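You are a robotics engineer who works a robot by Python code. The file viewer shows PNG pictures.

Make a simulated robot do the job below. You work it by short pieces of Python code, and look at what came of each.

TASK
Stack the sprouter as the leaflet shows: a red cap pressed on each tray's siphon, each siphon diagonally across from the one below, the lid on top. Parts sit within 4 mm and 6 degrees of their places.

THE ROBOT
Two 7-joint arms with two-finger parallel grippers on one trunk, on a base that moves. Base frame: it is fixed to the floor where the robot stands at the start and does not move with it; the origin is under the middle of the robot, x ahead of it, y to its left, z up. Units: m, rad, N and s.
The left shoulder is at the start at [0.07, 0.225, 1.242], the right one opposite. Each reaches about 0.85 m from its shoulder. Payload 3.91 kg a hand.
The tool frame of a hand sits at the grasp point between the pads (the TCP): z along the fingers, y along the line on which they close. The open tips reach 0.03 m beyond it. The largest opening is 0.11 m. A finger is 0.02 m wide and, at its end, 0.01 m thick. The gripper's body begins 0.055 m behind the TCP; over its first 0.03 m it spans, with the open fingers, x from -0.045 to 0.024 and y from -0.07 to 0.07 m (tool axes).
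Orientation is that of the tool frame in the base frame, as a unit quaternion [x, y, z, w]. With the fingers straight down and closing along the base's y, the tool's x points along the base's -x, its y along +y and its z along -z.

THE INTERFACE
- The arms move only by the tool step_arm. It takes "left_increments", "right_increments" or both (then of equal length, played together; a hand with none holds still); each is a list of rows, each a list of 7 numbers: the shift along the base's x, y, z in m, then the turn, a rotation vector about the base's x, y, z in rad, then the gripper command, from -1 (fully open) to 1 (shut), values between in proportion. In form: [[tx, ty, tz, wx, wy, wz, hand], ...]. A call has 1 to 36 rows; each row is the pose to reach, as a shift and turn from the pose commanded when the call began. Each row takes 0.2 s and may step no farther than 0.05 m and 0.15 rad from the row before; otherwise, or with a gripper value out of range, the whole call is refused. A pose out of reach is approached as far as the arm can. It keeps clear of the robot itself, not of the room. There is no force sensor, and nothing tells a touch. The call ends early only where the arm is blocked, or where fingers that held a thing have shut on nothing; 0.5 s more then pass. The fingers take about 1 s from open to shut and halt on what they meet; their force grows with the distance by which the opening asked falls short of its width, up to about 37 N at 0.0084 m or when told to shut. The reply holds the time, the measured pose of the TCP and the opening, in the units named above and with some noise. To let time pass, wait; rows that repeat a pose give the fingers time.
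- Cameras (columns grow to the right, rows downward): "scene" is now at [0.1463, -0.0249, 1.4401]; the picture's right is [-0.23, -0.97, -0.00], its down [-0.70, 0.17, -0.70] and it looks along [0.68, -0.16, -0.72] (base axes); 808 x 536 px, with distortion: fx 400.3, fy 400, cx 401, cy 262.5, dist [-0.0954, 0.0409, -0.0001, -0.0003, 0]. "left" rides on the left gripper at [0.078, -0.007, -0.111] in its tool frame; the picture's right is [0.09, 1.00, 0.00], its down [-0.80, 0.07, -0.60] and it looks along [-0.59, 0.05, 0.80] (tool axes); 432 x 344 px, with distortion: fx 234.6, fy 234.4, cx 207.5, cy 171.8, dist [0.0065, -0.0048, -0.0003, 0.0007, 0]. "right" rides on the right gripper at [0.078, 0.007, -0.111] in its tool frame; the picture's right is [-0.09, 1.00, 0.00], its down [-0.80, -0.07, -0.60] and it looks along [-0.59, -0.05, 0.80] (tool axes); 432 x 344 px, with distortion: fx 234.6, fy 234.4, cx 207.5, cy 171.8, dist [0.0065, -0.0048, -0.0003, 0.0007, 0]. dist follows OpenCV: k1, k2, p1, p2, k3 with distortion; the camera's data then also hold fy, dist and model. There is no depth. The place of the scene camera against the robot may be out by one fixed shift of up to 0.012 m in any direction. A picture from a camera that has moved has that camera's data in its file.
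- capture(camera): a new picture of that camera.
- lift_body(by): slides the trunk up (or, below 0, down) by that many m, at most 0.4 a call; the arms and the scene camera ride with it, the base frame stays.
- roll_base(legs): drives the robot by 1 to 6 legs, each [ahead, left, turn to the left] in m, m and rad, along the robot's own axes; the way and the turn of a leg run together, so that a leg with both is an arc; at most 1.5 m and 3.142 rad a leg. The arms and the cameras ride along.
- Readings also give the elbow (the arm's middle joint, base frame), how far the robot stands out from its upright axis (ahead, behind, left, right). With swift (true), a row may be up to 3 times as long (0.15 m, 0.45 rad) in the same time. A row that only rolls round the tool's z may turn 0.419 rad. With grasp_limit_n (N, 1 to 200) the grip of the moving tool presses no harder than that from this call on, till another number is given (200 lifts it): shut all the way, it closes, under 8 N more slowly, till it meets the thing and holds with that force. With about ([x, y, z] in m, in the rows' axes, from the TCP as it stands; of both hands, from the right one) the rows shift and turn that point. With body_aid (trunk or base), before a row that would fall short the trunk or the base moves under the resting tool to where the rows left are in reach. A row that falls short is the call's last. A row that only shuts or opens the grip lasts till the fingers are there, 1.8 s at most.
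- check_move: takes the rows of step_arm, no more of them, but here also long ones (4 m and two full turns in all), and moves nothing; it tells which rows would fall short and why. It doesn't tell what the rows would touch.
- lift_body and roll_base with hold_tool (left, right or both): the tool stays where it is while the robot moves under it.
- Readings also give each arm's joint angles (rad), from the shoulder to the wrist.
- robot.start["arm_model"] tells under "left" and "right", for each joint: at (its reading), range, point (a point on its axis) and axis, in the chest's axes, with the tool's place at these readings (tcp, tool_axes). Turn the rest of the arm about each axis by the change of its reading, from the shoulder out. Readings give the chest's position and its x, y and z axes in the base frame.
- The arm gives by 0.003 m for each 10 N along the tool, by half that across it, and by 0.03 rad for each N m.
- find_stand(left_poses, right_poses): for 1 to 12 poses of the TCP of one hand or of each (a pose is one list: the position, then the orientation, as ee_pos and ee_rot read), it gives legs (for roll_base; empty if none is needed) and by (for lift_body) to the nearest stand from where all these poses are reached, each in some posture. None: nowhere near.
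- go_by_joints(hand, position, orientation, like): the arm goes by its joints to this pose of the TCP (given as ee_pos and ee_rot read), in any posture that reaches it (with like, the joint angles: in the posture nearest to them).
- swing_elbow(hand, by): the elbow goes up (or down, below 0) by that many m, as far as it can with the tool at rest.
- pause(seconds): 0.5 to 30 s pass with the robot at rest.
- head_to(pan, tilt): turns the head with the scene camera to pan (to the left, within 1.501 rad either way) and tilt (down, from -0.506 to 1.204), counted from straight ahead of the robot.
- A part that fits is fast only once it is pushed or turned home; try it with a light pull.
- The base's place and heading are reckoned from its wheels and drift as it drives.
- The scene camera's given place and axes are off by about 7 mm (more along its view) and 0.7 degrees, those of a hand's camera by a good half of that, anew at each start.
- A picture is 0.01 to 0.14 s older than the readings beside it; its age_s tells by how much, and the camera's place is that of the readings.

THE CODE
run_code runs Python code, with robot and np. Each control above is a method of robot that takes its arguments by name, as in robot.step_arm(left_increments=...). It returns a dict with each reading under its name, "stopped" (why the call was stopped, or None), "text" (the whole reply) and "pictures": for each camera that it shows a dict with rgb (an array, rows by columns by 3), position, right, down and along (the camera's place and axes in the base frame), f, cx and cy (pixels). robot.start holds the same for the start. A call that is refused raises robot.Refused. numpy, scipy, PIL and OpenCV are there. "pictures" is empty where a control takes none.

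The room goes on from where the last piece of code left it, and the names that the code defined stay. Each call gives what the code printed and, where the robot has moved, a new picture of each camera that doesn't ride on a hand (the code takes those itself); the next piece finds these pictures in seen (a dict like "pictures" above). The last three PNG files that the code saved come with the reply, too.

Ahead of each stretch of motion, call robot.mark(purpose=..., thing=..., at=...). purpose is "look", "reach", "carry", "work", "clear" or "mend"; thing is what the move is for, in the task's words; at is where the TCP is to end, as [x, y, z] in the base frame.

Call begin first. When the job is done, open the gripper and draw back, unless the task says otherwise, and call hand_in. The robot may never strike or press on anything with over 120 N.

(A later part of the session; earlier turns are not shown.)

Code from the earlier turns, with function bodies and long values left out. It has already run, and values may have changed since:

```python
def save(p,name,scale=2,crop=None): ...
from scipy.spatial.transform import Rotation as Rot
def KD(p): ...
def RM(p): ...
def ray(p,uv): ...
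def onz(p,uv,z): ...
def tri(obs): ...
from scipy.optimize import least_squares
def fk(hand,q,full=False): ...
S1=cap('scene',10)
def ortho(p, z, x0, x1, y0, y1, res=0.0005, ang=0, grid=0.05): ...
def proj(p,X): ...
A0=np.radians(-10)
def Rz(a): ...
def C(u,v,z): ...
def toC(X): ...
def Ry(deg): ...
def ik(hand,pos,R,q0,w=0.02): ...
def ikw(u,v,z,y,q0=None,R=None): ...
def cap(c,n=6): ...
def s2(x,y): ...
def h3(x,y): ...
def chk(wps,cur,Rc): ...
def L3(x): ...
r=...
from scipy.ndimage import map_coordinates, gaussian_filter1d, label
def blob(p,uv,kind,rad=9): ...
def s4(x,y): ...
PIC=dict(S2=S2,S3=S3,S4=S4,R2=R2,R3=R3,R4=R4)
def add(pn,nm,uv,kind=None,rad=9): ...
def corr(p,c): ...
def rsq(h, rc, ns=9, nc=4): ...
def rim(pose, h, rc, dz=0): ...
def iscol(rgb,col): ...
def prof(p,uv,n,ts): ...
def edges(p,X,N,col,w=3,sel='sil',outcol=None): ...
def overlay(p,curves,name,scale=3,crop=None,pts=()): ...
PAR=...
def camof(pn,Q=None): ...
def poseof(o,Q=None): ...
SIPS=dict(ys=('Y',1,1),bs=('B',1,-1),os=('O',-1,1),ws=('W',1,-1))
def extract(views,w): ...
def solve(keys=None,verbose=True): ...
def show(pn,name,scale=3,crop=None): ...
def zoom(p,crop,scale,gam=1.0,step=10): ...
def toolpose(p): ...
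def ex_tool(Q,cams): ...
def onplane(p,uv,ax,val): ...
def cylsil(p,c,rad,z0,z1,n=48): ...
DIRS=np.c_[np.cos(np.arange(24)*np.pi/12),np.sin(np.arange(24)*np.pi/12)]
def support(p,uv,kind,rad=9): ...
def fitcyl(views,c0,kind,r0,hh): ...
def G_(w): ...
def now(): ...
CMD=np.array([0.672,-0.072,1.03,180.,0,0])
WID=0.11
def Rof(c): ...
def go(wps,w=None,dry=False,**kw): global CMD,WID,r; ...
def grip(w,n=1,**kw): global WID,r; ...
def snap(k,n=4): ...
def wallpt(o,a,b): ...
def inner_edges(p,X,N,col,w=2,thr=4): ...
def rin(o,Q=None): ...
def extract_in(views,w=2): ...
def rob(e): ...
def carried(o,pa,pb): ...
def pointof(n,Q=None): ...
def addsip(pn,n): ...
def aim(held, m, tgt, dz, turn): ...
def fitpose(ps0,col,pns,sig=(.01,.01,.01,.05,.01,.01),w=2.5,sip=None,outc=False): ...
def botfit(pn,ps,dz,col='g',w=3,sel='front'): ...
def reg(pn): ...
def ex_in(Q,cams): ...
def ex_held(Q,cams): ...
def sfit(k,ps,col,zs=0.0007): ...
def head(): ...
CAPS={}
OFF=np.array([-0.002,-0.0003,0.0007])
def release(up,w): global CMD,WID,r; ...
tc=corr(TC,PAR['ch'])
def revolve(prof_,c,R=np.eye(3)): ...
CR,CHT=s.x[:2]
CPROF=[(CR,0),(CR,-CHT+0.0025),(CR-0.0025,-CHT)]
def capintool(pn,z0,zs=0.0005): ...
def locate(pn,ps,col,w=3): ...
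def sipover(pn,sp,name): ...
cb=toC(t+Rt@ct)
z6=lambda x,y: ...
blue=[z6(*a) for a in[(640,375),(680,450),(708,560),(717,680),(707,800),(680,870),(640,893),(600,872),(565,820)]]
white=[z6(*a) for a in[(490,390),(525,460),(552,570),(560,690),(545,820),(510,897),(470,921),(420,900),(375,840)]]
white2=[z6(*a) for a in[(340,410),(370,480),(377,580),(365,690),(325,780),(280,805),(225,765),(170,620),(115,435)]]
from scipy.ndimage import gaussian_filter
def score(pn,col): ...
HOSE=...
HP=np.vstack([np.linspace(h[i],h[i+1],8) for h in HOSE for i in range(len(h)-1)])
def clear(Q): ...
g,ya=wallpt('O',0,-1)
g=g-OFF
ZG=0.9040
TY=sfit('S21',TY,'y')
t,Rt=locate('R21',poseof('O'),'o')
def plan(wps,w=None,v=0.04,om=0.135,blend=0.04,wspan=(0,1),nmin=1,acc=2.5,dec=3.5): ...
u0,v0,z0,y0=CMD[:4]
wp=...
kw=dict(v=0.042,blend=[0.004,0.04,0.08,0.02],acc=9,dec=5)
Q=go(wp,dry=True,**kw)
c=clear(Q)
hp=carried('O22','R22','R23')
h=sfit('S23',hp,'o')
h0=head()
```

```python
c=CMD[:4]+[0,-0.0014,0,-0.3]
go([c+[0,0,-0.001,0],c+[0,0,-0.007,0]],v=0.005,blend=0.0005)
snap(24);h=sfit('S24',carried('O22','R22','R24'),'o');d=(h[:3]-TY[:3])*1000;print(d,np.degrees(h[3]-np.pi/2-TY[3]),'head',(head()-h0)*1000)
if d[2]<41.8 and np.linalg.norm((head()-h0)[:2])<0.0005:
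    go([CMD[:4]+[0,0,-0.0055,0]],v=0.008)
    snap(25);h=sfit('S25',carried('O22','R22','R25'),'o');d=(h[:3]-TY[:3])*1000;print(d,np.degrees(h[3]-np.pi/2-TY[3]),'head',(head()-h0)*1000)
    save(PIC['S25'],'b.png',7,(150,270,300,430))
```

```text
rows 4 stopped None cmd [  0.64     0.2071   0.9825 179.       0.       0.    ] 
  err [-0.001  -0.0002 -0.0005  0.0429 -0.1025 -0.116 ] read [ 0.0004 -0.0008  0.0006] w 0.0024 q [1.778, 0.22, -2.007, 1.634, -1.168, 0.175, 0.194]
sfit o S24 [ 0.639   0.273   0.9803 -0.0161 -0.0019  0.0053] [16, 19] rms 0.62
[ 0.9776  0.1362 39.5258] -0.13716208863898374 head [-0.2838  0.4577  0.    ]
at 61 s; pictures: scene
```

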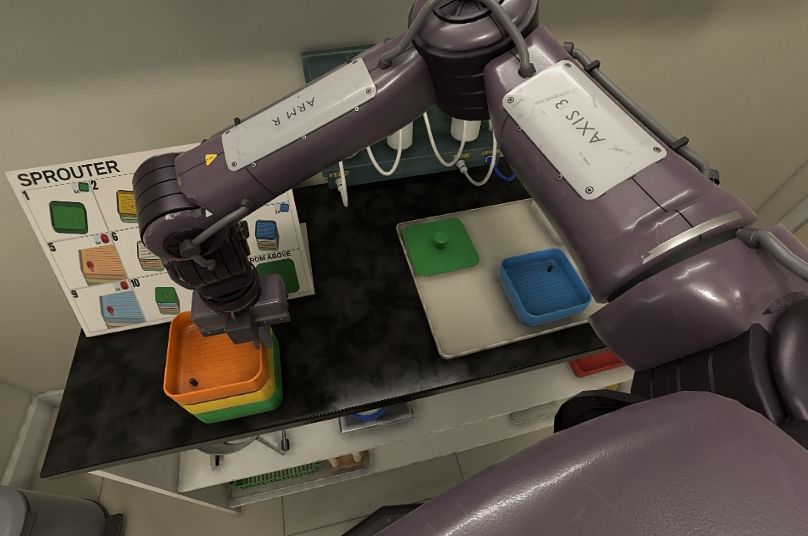

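```python
go([CMD[:4]+[-0.0005,0,-0.005,0]],v=0.008)
snap(25);h=sfit('S25',carried('O22','R22','R25'),'o');d=(h[:3]-TY[:3])*1000;print(d,np.degrees(h[3]-np.pi/2-TY[3]),'head',(head()-h0)*1000)
save(PIC['S25'],'b.png',7,(150,270,300,430))
for z in(0.862,0.866,0.870):
    print(z,toC(onz(camof('R13'),[h3(1222,280),h3(1130,490)],z))[:,:2].ravel(),toC(onz(camof('S4'),[s4(1300,672),s4(1100,727)],z))[:,:2].ravel())
```

```text
rows 2 stopped None cmd [  0.6395   0.2071   0.9775 179.       0.       0.    ] 
  err [-0.002  -0.0003  0.0032  0.0331  0.0253  0.0621] read [-0.0007 -0.0003  0.0028] w 0.0024 q [1.772, 0.218, -2.009, 1.627, -1.162, 0.173, 0.19]
sfit o S25 [ 0.638   0.2727  0.9788 -0.0163 -0.0015  0.0075] [16, 19] rms 0.51
[-0.0413 -0.1605 38.0563] -0.14740809796367552 head [-1.3614 -0.3416  0.2   ]
0.862 [ 0.5874 -0.4235  0.5882 -0.3738] [ 0.5953 -0.4639  0.5942 -0.374 ]
0.866 [ 0.5906 -0.425   0.5914 -0.3768] [ 0.5937 -0.4605  0.5926 -0.3711]
0.87 [ 0.5939 -0.4266  0.5947 -0.3798] [ 0.592  -0.4571  0.591  -0.3683]
at 61 s; pictures: scene, b.png
```

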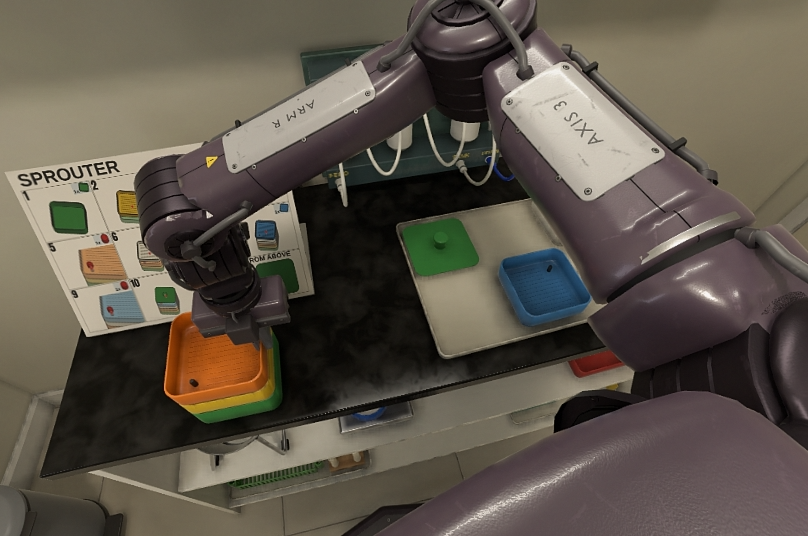

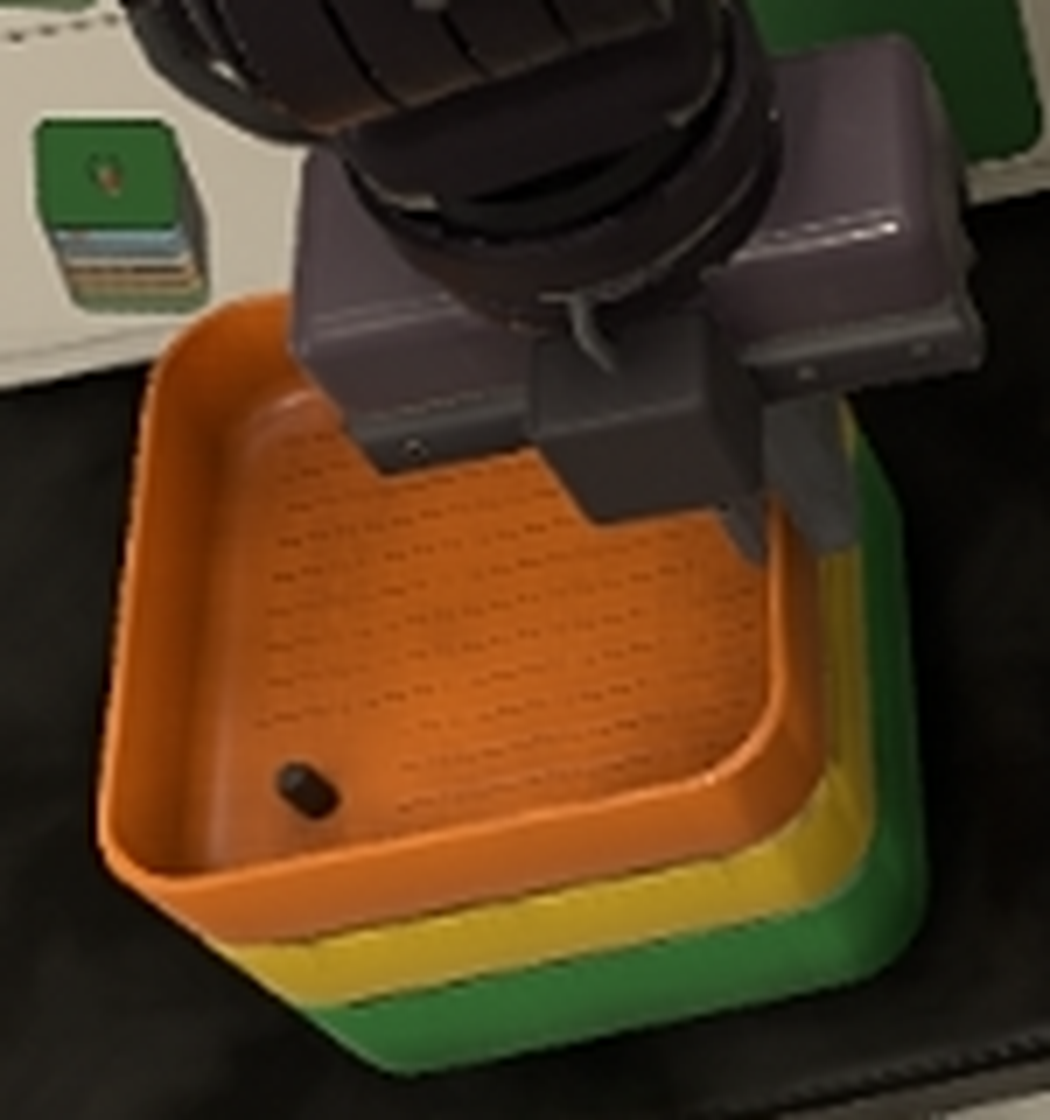

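```python
robot.mark(purpose="clear",thing="the orange tray",at=L3(C(CMD[0],CMD[1],CMD[2]+0.003)))
release(0.003,0.03)
assert r['right_gripper_width']>0.015
OFFC=np.array([-0.001,-0.0015,0]);c=CAPS['c4']-OFFC;ZC=0.8935
robot.mark(purpose="reach",thing="a red cap",at=L3(C(c[0],c[1],ZC)))
go([(CMD[0],CMD[1],1.04,CMD[3]),(c[0],c[1],0.975,180),(c[0],c[1],ZC,180)],v=0.045,blend=0.035)
snap(26);save(PIC['R26'],'a.png',3);save(PIC['S26'],'b.png',7,(150,270,300,430))
TO=sfit('S26',h,'o');print((TO[:3]-TY[:3])*1000)
botfit('S26',PAR['G'],-0.0437)
capintool('R26',now()[2]-0.8595)
```

```text
release None 0.0305
rows 19 stopped None cmd [  0.6061  -0.4082   0.8935 180.       0.       0.    ] 
  err [-0.001  -0.      0.0006  0.1511  0.2213 -0.1052] read [0.0006 0.0015 0.0002] w 0.0305 q [1.07, 1.883, -1.737, 1.71, -0.908, 0.065, -1.395]
sfit o S26 [ 0.6382  0.2728  0.9789 -0.0163 -0.0042  0.0079] [27, 25] rms 0.55
[ 0.126  -0.1016 38.1451]
S26 -0.0437 25:-0.3 26:-0.3 27:-0.0 28:-0.3 29:-0.2 30:-0.3 31:-0.2 32:-0.5 33:-0.2 34:-0.5 35:-0.3 36:-0.2 37:-0.2 38:-0.3 39:0.0 40:-0.2 41:-0.2 42:0.0 43:-0.2 44:0.0 45:-0.2 46:-0.2 47:0.0
cap in tool [ 44.5825   3.8582 -31.4098] 26.5
at 68 s; pictures: scene, a.png, b.png
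```

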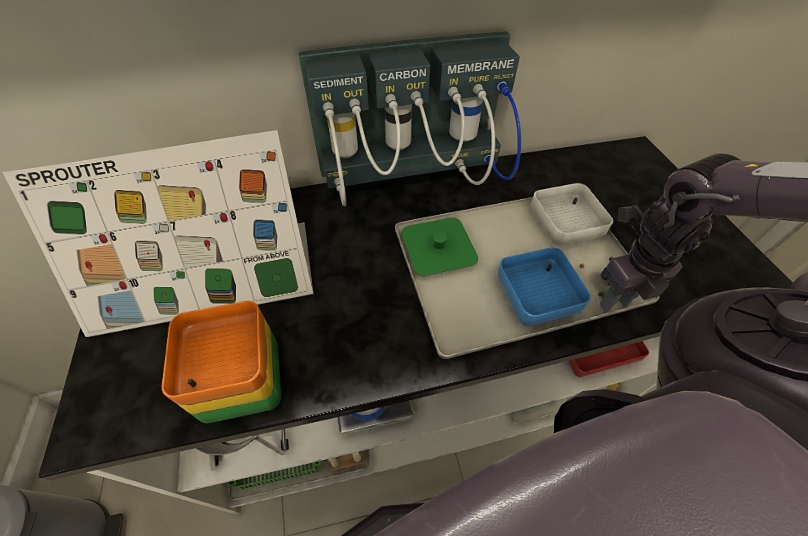

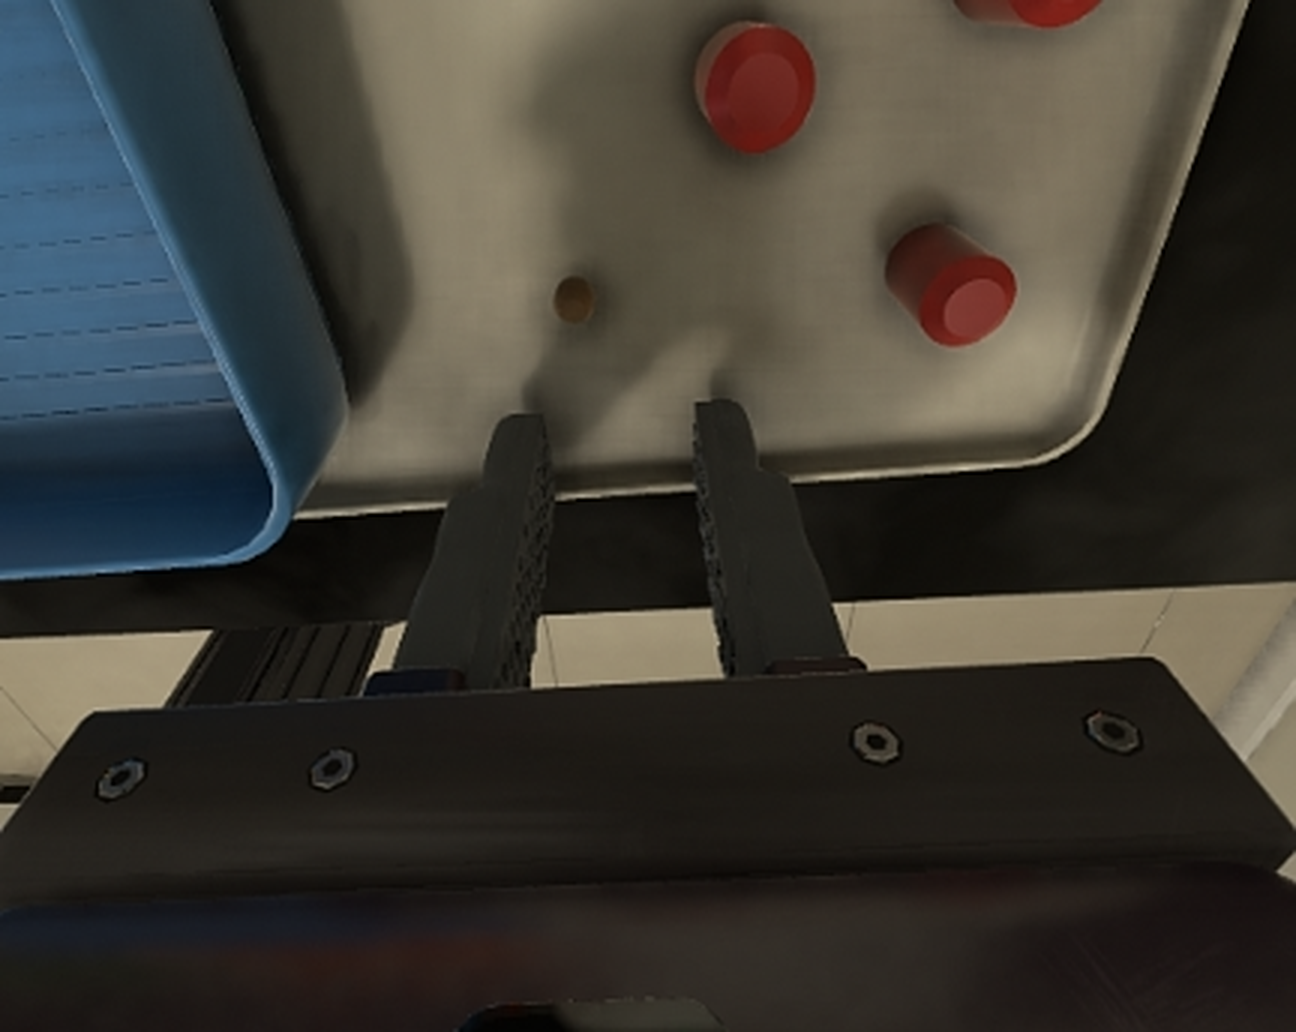

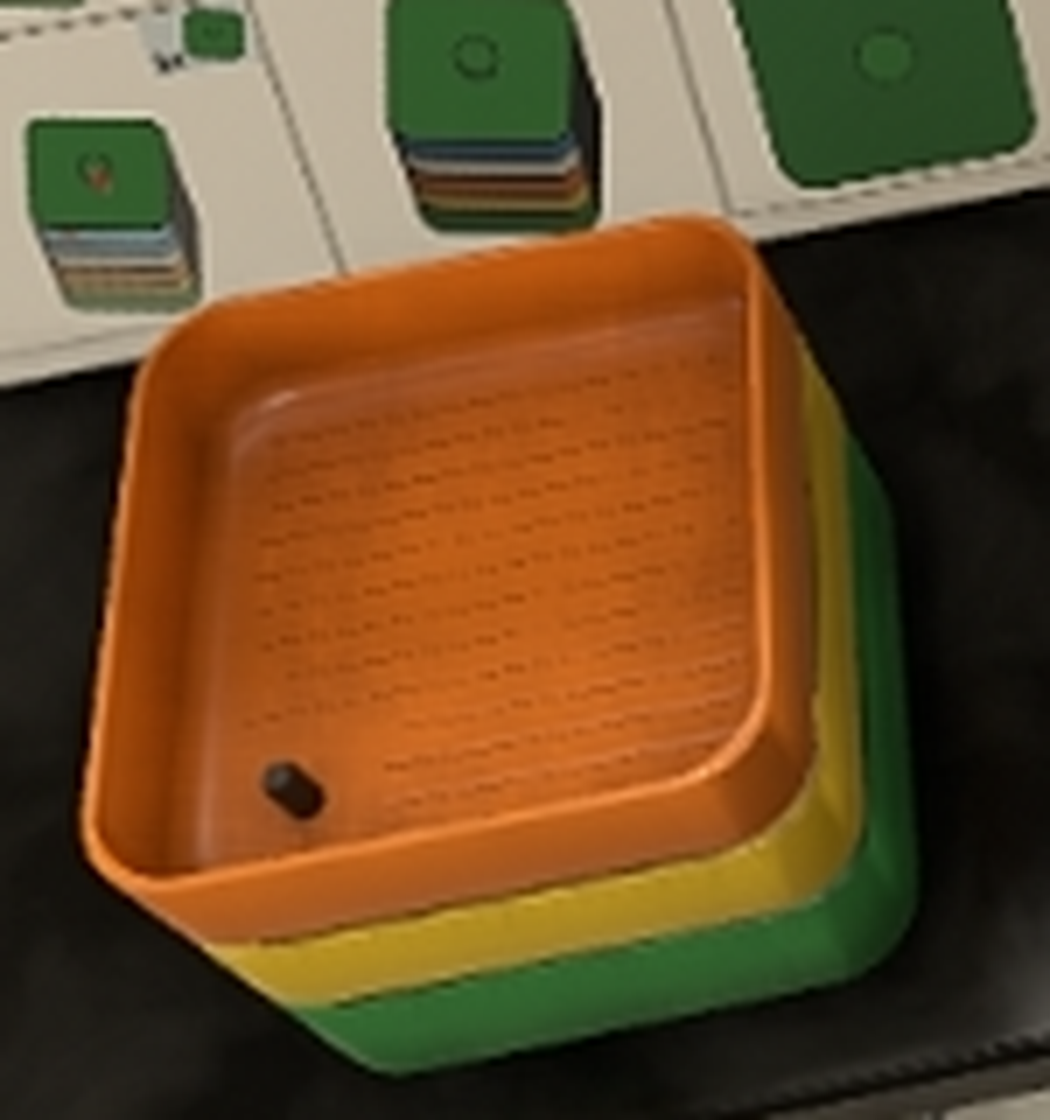

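```python
snap(27)
t,Rt=locate('R27',poseof('B'),'b')
p=camof('R27')
UP=[(CR,0),(CR,CHT-0.0025),(CR-0.0025,CHT)]
def capworld(pn,uv,z=0.86):
    p=camof(pn);s_=support(PIC[pn],uv,'red',34 if pn[0]=='R' else 14);c0=toC(onz(p,uv,z+0.012)[0])
    f=lambda x:(proj(p,revolve(UP,C(x[0],x[1],z)))@DIRS.T).max(0)-s_
    s=least_squares(f,c0[:2],x_scale=1e-3,loss='soft_l1',f_scale=.5);print('cap',s.x,np.std(s.fun).round(2));return np.r_[s.x,0.871]
n4=capworld('R27',h3(757,88));n3=capworld('R27',h3(953,285));print(CAPS)
sfit('S27',poseof('W'),'w');sfit('S27',poseof('B'),'b')
save(PIC['S27'],'a.png',5,(390,170,690,370))
print(np.abs(PIC['R27']['f32']-PIC['R26']['f32']).max())
save(PIC['S21'],'b.png',5,(390,170,690,370))
```

```text
locate R27 [6, 6] rms 0.37 tool [ 0.6059 -0.4081  0.8937] -cmd [-0.2209  0.099   0.2197] [-179.9551    0.228    -0.075 ]
cap [ 0.6706 -0.4344] 1.15
cap [ 0.6366 -0.4706] 0.56
{'c1': array([ 0.7058, -0.4007,  0.871 ]), 'c2': array([ 0.6836, -0.4753,  0.871 ]), 'c3': array([ 0.6365, -0.4719,  0.871 ]), 'c4': array([ 0.6051, -0.4097,  0.871 ])}
sfit w S27 [ 0.8293 -0.4342  0.9022  0.0143 -0.0024  0.0008] [26, 25] rms 0.45
sfit b S27 [ 0.6718 -0.2855  0.9018  0.012   0.0013  0.0035] [26, 24] rms 0.60
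6.25
at 68 s; pictures: a.png, b.png
```

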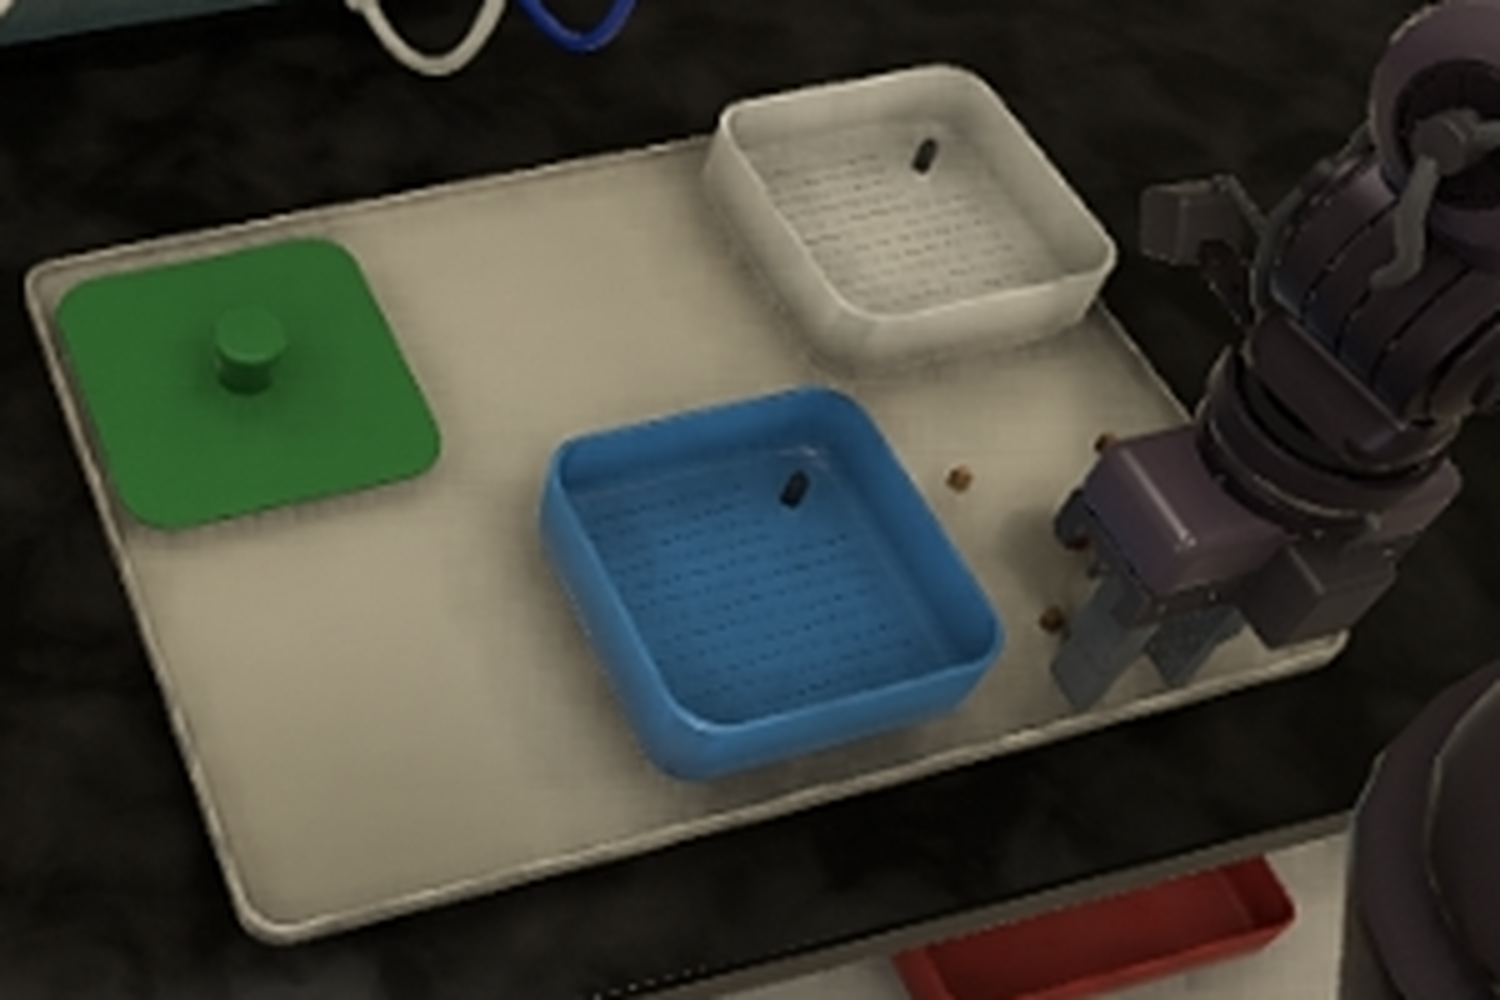

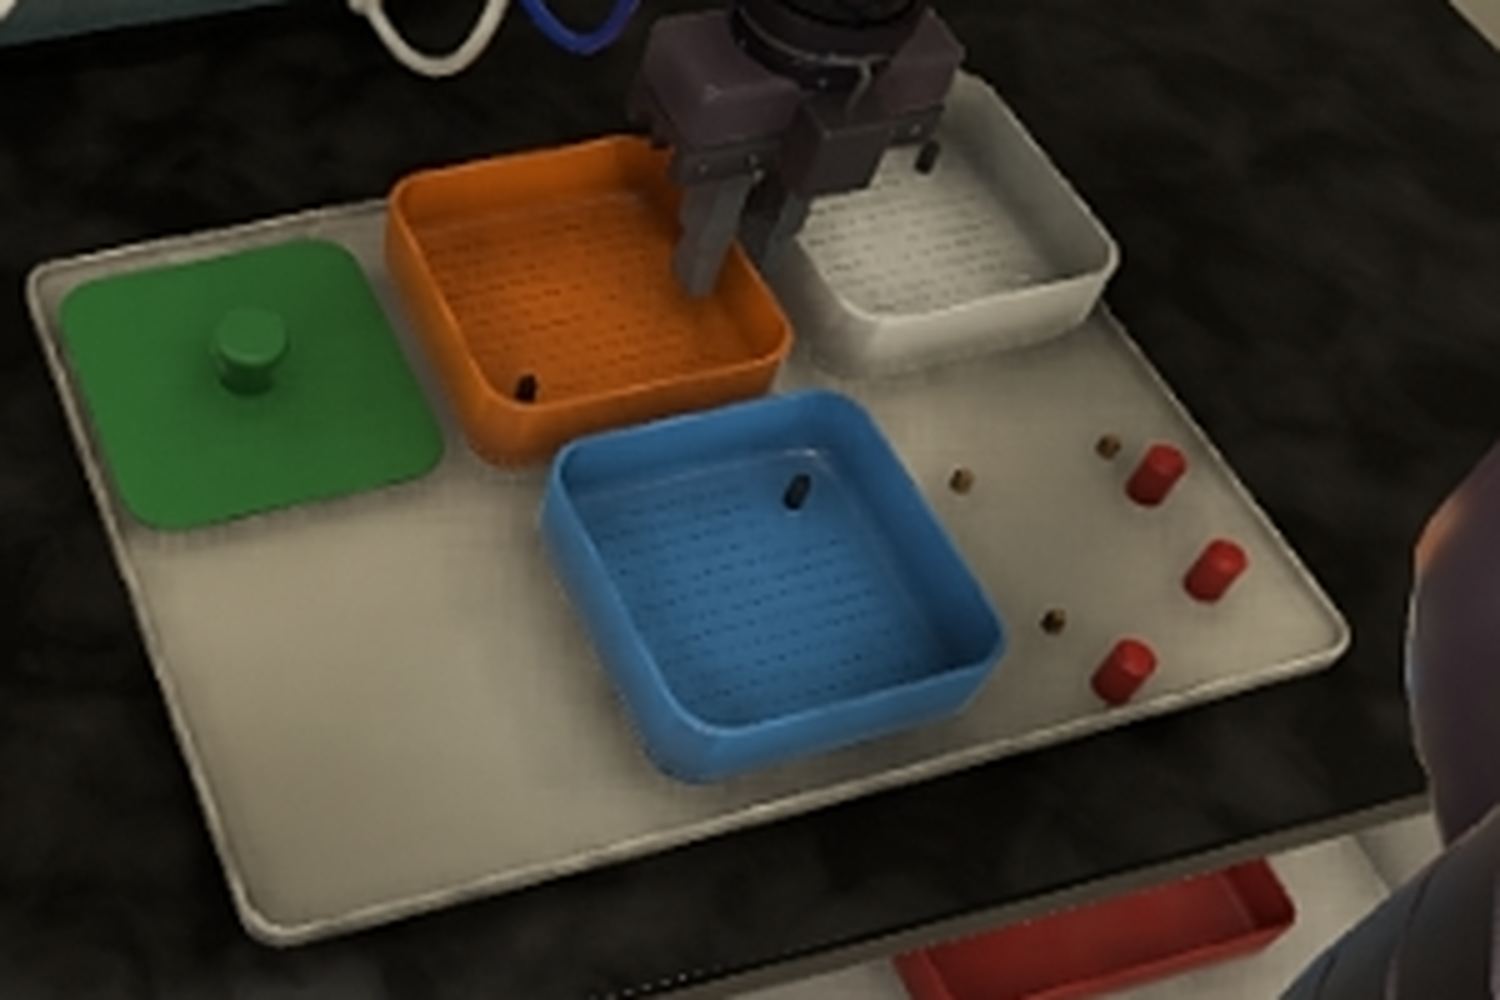

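```python
c=n4+[0.0006,0,0]
robot.mark(purpose="mend",thing="the red cap, found at a new spot",at=L3(C(c[0],c[1],ZC)))
go([(CMD[0]+0.01,CMD[1]-0.004,0.922,180),(c[0],c[1],0.922,180),(c[0],c[1],0.8925,180)],v=0.025,blend=0.012)
snap(28);save(PIC['R28'],'a.png',2.5)
capintool('R28',0.0328)
```

```text
rows 7 stopped None cmd [  0.6712  -0.4344   0.8925 180.       0.       0.    ] 
  err [-0.001  -0.     -0.0003  0.1171  0.2598 -0.0653] read [ 0.0007 -0.0008  0.0001] w 0.0305 q [1.086, 1.693, -1.677, 1.407, -0.991, 0.15, -1.475]
cap in tool [-0.8245 -0.9128 32.9471] 0.94
at 70 s; pictures: scene, a.png
```

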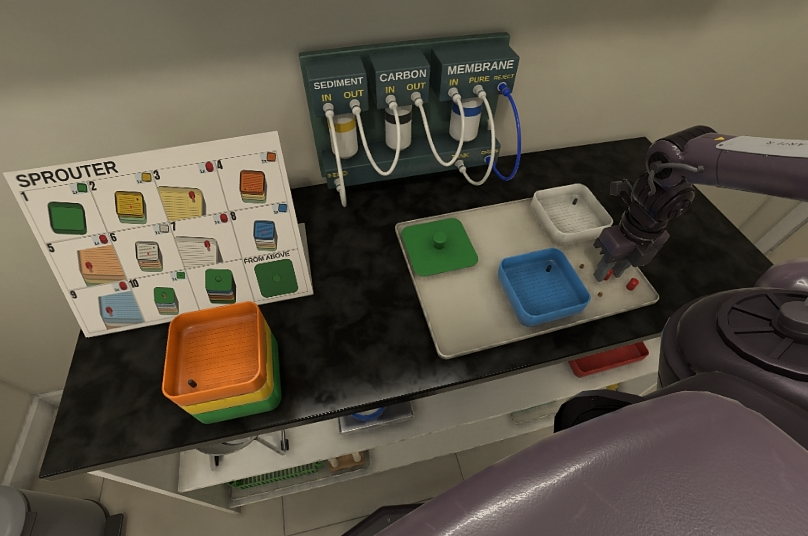

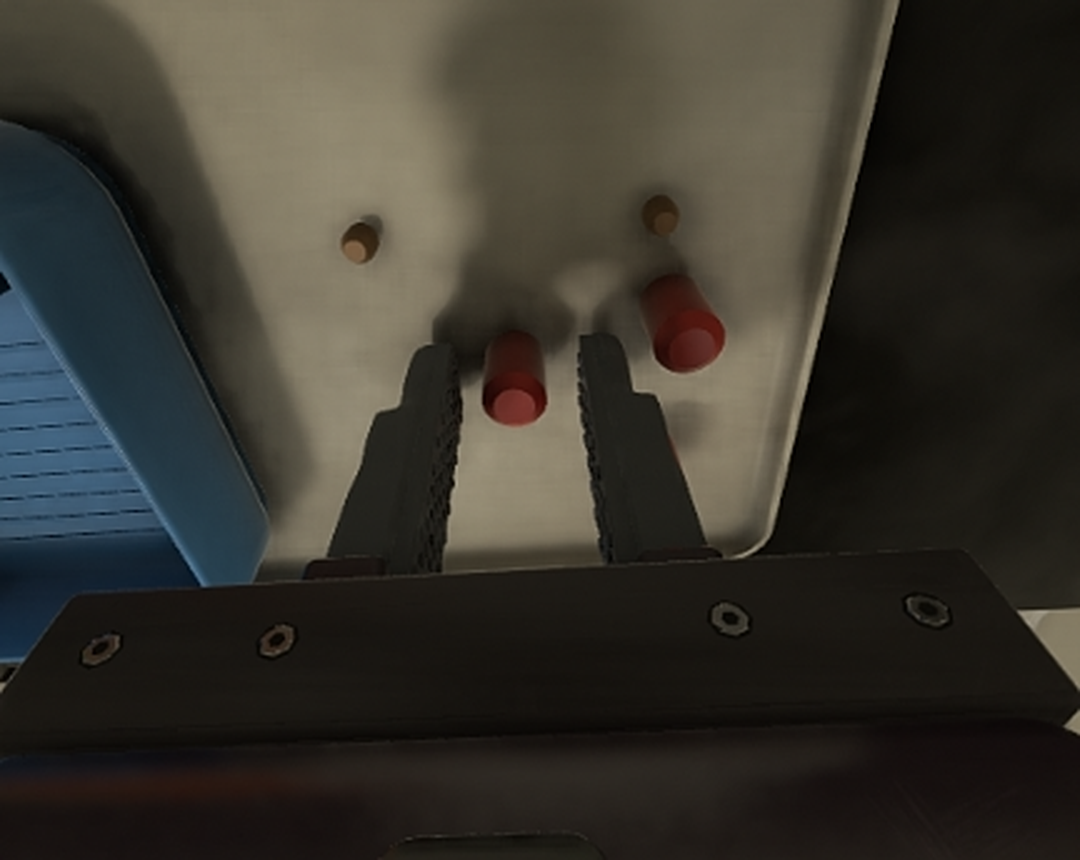

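```python
robot.mark(purpose="reach",thing="a red cap",at=L3(C(*CMD[:3])))
grip(0.0);assert 0.012<r['right_gripper_width']<0.017
snap(29);ct=capintool('R29',0.0328)
TO=sfit('S29',TO,'o');TO[4:]*=0.3
PAR['TO']=TO;SIPS['to']=('TO',-1,1);sp=toC(pointof('to'));print('siphon mid',sp)
def sipscene(pn,sp):
    s_=support(PIC[pn],proj(camof(pn),C(*sp))[0],'dark',9);u=np.linalg.lstsq(DIRS,s_-s_.mean(),rcond=None)[0]
    print('siphon seen - model',(toC(onz(camof(pn),u,sp[2])[0])-sp)*1000)
sipscene('S29',sp)
OFFS=np.array([-0.0014,-0.0016,-0.0007])
robot.mark(purpose="carry",thing="the red cap for the orange tray",at=L3(C(sp[0],sp[1],sp[2]+0.007+0.0328)))
t=np.array([sp[0]+ct[1],sp[1]+ct[0],sp[2]+0.007+0.007+ct[2]])-OFFS
go([(CMD[0],CMD[1],0.975,180),(t[0]+0.01,0.17,1.045,95),(t[0],t[1],1.045,90),(t[0],t[1],t[2],90)],v=0.045,blend=[0.035,0.05,0.03],dec=4.5)
snap(30);ct=capintool('R30',0.0328);save(PIC['R30'],'b.png',3)
t,Rt=locate('R30',TO,'o');cb=toC(t+Rt@ct);print('cap bottom - siphon mid',(cb-sp)*1000);sipover('R30',sp,'a.png')
```

```text
grip None 0.0151 err [-0.0003 -0.0001  0.0003  0.0779  0.216   0.019 ]
cap in tool [ 1.0468 -0.1717 32.8269] 0.78
sfit o S29 [ 0.6381  0.2727  0.979  -0.0164 -0.0039  0.0078] [27, 25] rms 0.62
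siphon mid [0.6006 0.3114 0.9525]
siphon seen - model [-0.1516 -0.3219  0.    ]
Traceback (most recent call last):
  File "code50", line 14, in <module>
    go([(CMD[0],CMD[1],0.975,180),(t[0]+0.01,0.17,1.045,95),(t[0],t[1],1.045,90),(t[0],t[1],t[2],90)],v=0.045,blend=[0.035,0.05,0.03],dec=4.5)
    ~~^^^^^^^^^^^^^^^^^^^^^^^^^^^^^^^^^^^^^^^^^^^^^^^^^^^^^^^^^^^^^^^^^^^^^^^^^^^^^^^^^^^^^^^^^^^^^^^^^^^^^^^^^^^^^^^^^^^^^^^^^^^^^^^^^^^^^^^^
  File "code23", line 41, in go
    assert c.startswith('every row'),c
           ~~~~~~~~~~~~^^^^^^^^^^^^^
AssertionError: right hand would fall short: row 15, 16, 17, 18, 19, 20, 21, 22 (row 15: joint 1, 2 at its end (1 is at the shoulder); short by 0.024 m and 0.052 rad; another posture of the arm reaches the last pose; with body_aid the robot looks for a place from which the rows are in reach)
at 71 s; pictures: scene
```

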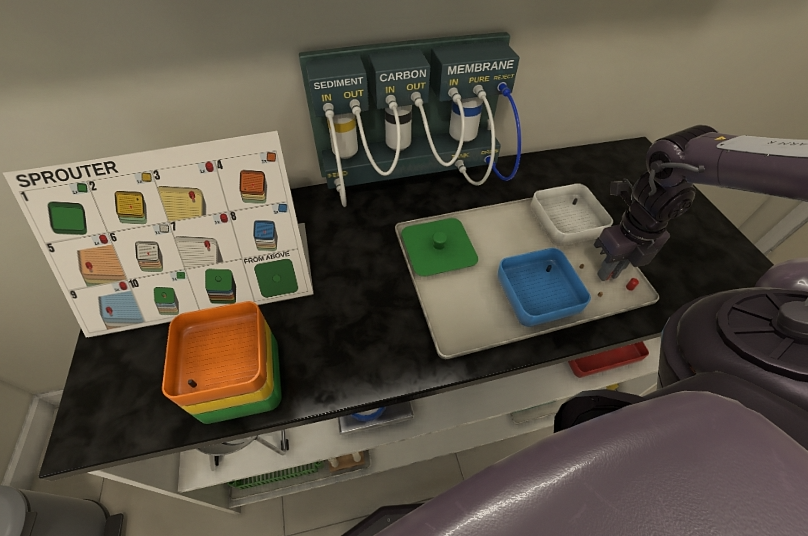

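```python
t=np.array([sp[0]+ct[1],sp[1]+0.0003,sp[2]+0.007+0.007+ct[2]])-OFFS
wp=[(CMD[0]+0.005,CMD[1],0.96,180),(0.69,-0.12,0.975,135),(t[0]+0.02,0.17,1.045,95),(t[0],t[1],1.045,90),(t[0],t[1],t[2],90)]
kw=dict(v=0.045,blend=[0.03,0.08,0.05,0.03],dec=4.5)
Q=go(wp,dry=True,**kw)
go(wp,**kw)
snap(30);ct=capintool('R30',0.0328);save(PIC['R30'],'b.png',3)
t,Rt=locate('R30',TO,'o');cb=toC(t+Rt@ct);print('cap bottom - siphon mid',(cb-sp)*1000);sipover('R30',sp,'a.png')
```

```text
22 every row is in reach
rows 22 stopped None cmd [ 0.6019  0.3133  1.     90.      0.      0.    ] 
  err [-0.0018 -0.0004 -0.0011 -0.1472 -0.0437 -0.0076] read [ 0.0002 -0.0006  0.0006] w 0.0151 q [1.778, -0.124, -1.965, 1.335, -1.204, 0.293, 1.819]
cap in tool [-0.3141 -0.1138 37.5502] 1.8
locate R30 [25, 0] rms 0.85 tool [0.6007 0.3123 0.9992] -cmd [-1.2086 -1.0039 -0.7711] [89.8589 -0.0584  0.0411]
cap bottom - siphon mid [0.1074 1.1717 9.2053]
at 76 s; pictures: scene, b.png, a.png
```

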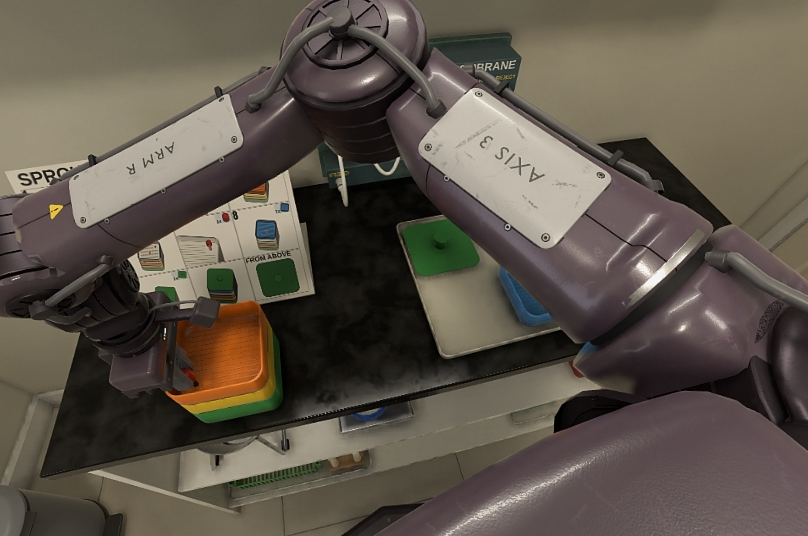

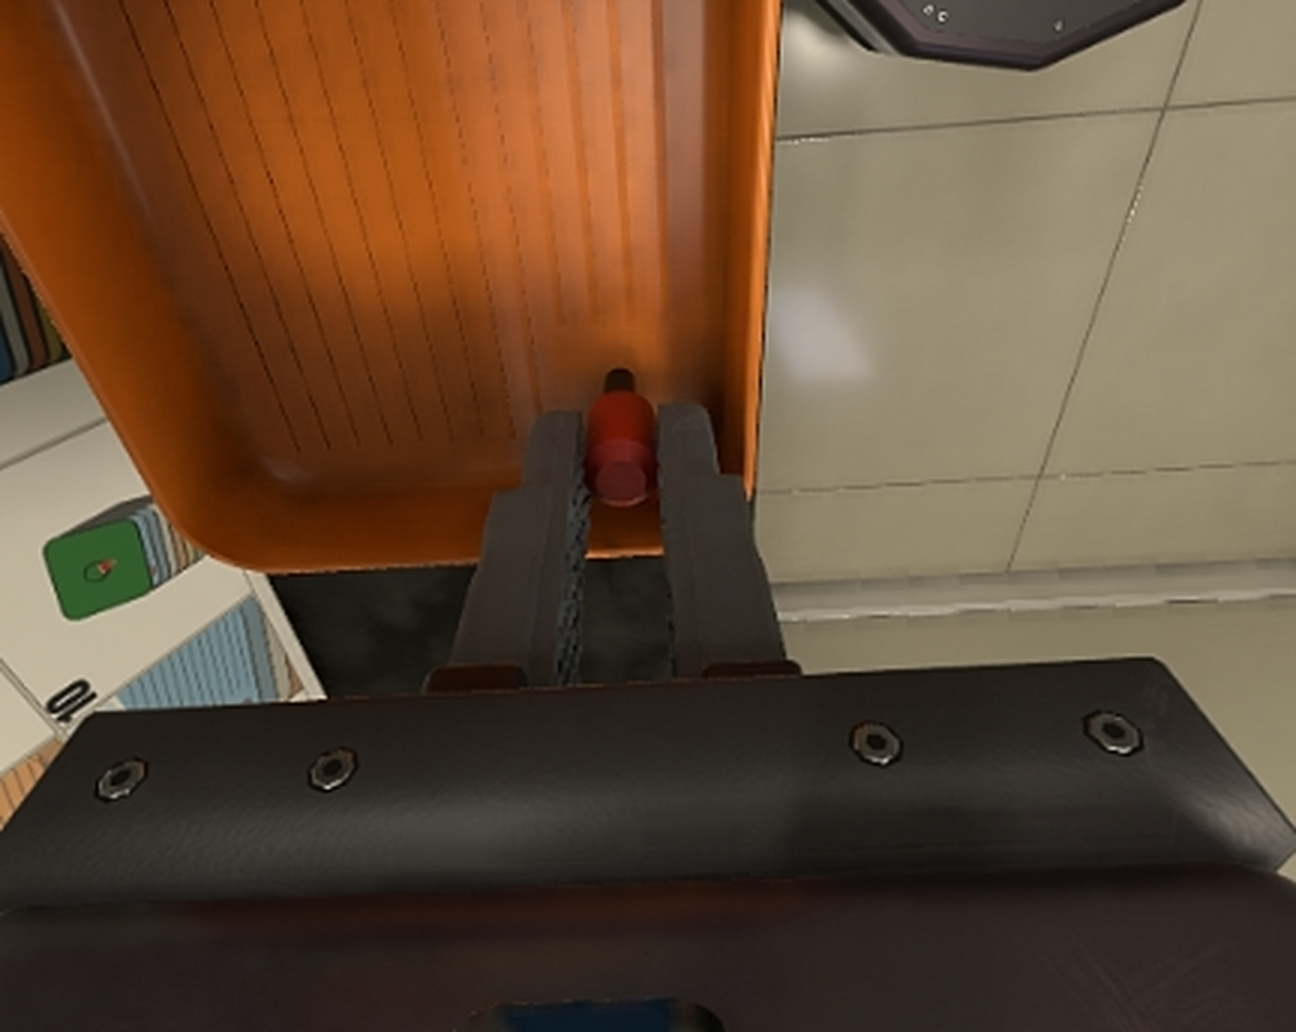

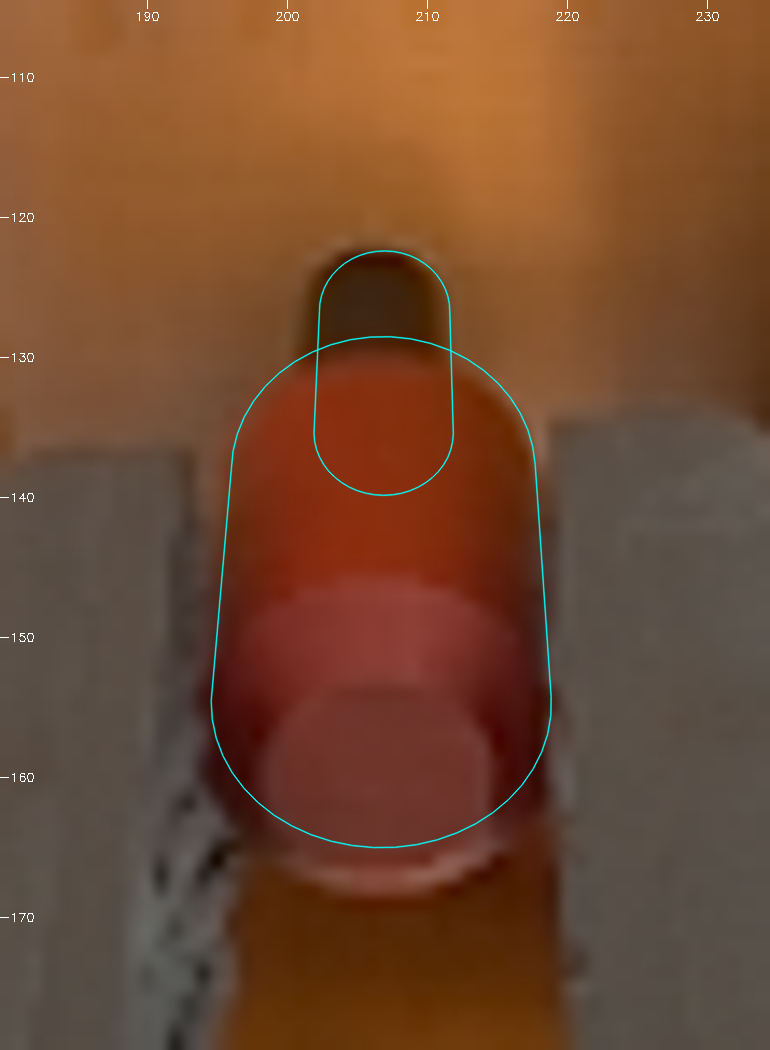

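```python
ct=capintool('R29',0.0328)
cb=toC(t+Rt@ct);print('cap bottom - siphon mid',(cb-sp)*1000);sipover('R30',sp,'a.png')
a=PIC['R30']['f32']
print(np.round(a[124:128,198:215,0].mean(0)));print(np.round(a[118:135,204:209,0].mean(1)))
u=proj(camof('R30'),revolve([(.0035,-.007)],C(*sp)));print(u.min(0),u.max(0))
u=proj(tc,revolve(CPROF[:1],ct));print(u.min(0),u.max(0))
print(np.round(PIC['R29']['f32'][136:140,192:222,1].mean(0)))
h0=head()
```

```text
cap in tool [ 1.0468 -0.1717 32.8269] 0.78
cap bottom - siphon mid [ 0.1653 -0.1846 13.9299]
[ 92.  90.  88.  78.  52.  37.  33.  33.  33.  34.  34.  38.  49.  76.  94.  97. 101.]
[121. 120. 115. 110.  94.  37.  34.  33.  33.  34.  36.  44.  71.  92. 100. 101. 102.]
[202.3157 122.4222] [211.6298 130.9823]
[195.4311 129.8693] [217.7573 149.6202]
[28.  8.  7. 24. 37. 29. 25. 24. 24. 23. 23. 23. 23. 23. 22. 22. 22. 22. 22. 22. 21. 21. 21. 22. 23. 28. 27. 26. 30. 32.]
at 76 s; pictures: a.png
```

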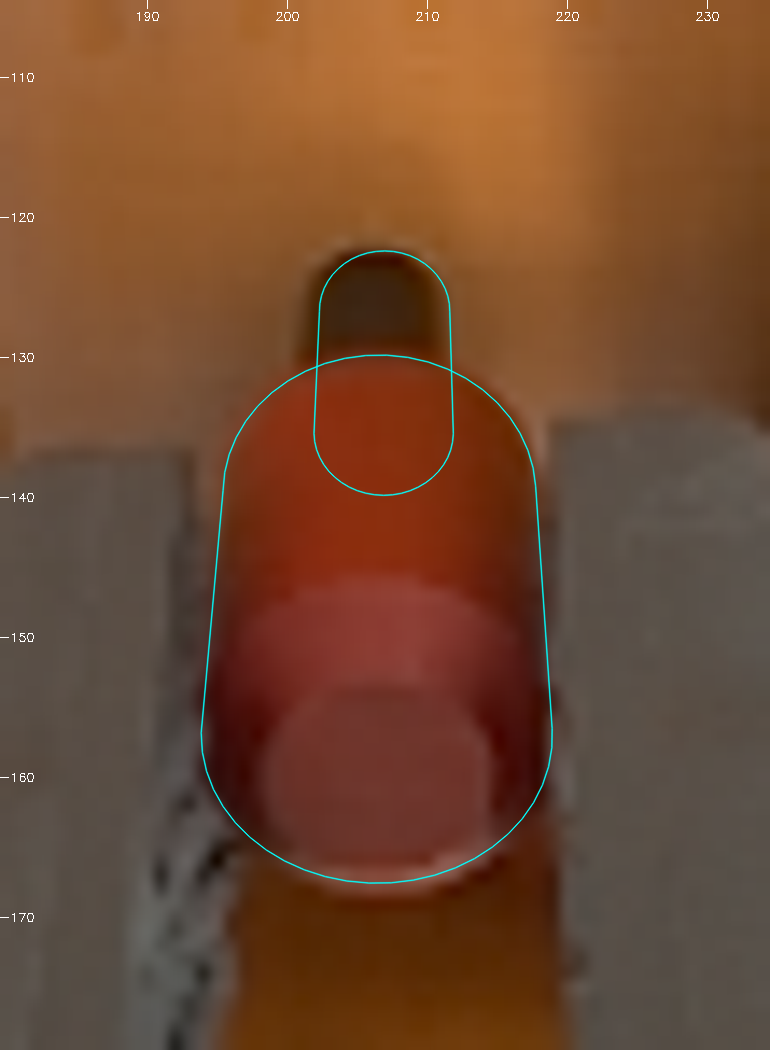

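```python
def capstate(k,T_,col):
    snap(k);t,Rt=locate('R%d'%k,T_,col);d=(toC(t+Rt@ct)-sp)*1000;print('  cap bottom - siphon mid',d,'head',(head()-h0)*1000);return d
def presscap(k,T_,col,name,duv,above):
    zc=CMD[2]-above-0.0077;u,v,y=CMD[0]+duv[0],CMD[1]+duv[1],CMD[3]
    robot.mark(purpose="work",thing="press the red cap on the %s tray's siphon"%name,at=L3(C(u,v,zc)))
    go([(u,v,CMD[2]-min(0.004,above-0.0085),y),(u,v,zc+0.0095,y)],v=0.008,blend=0.001)
    d=capstate(k,T_,col)
    assert d[2]<4.2,'cap did not enter'
    go([(u,v,zc-0.007,y)],v=0.009)
    d=capstate(k+1,T_,col)
    assert d[2]<-6.5,'cap not home'
    robot.mark(purpose="work",thing="light pull on the %s tray's red cap"%name,at=L3(C(u,v,zc+0.003)))
    go([(u,v,zc+0.003,y)],v=0.012)
    snap(k+2)
    for j in(k+1,k+2): sfit('S%d'%j,T_,col,0.005)
    A_,B_=PIC['R%d'%(k+1)]['f32'],PIC['R%d'%(k+2)]['f32']
    save(np.vstack([PIC['R%d'%(k+2)]['rgb'][:235],np.clip(128+3*(B_-A_),0,255).astype(np.uint8)[:235]]),'a.png',2.5)
    return zc
zc=presscap(31,TO,'o','orange',(0.0004,0.0),0.0139)
```

```text
rows 4 stopped None cmd [ 0.6023  0.3133  0.9879 90.      0.      0.    ] 
  err [-0.0012  0.0001  0.0008 -0.1356  0.0137 -0.0326] read [ 0.0003 -0.0007  0.    ] w 0.0151 q [1.756, -0.129, -1.977, 1.321, -1.19, 0.278, 1.813]
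locate R31 [24, 0] rms 1.02 tool [0.6006 0.312  0.988 ] -cmd [-1.6423 -1.3037  0.1363] [89.8695 -0.0361 -0.0506]
  cap bottom - siphon mid [ 0.1843 -0.4715  2.7371] head [-0.0347  0.197   0.    ]
rows 4 stopped None cmd [ 0.6023  0.3133  0.9714 90.      0.      0.    ] 
  err [-0.0026  0.0003  0.0078 -0.1064  0.1996 -0.1144] read [-0.0007  0.0002  0.0073] w 0.0151 q [1.733, -0.14, -1.991, 1.3, -1.18, 0.265, 1.806]
locate R32 [23, 0] rms 0.80 tool [0.6005 0.312  0.9785] -cmd [-1.7577 -1.3496  7.135 ] [89.9909  0.1423 -0.0974]
  cap bottom - siphon mid [ 0.0979 -0.4149 -6.7672] head [-2.1899 -1.4016  0.6   ]
rows 3 stopped None cmd [ 0.6023  0.3133  0.9814 90.      0.      0.    ] 
  err [-0.0011  0.0003  0.0011 -0.1593  0.1105  0.0487] read [ 0.0005 -0.0001 -0.0011] w 0.0151 q [1.738, -0.131, -1.981, 1.314, -1.185, 0.265, 1.81]
sfit o S32 [ 0.6371  0.2729  0.9797 -0.0159 -0.0054  0.0066] [8, 24] rms 0.89
sfit o S33 [ 0.6393  0.2734  0.9777 -0.01   -0.0049  0.0068] [9, 24] rms 1.15
at 79 s; pictures: scene, a.png
```

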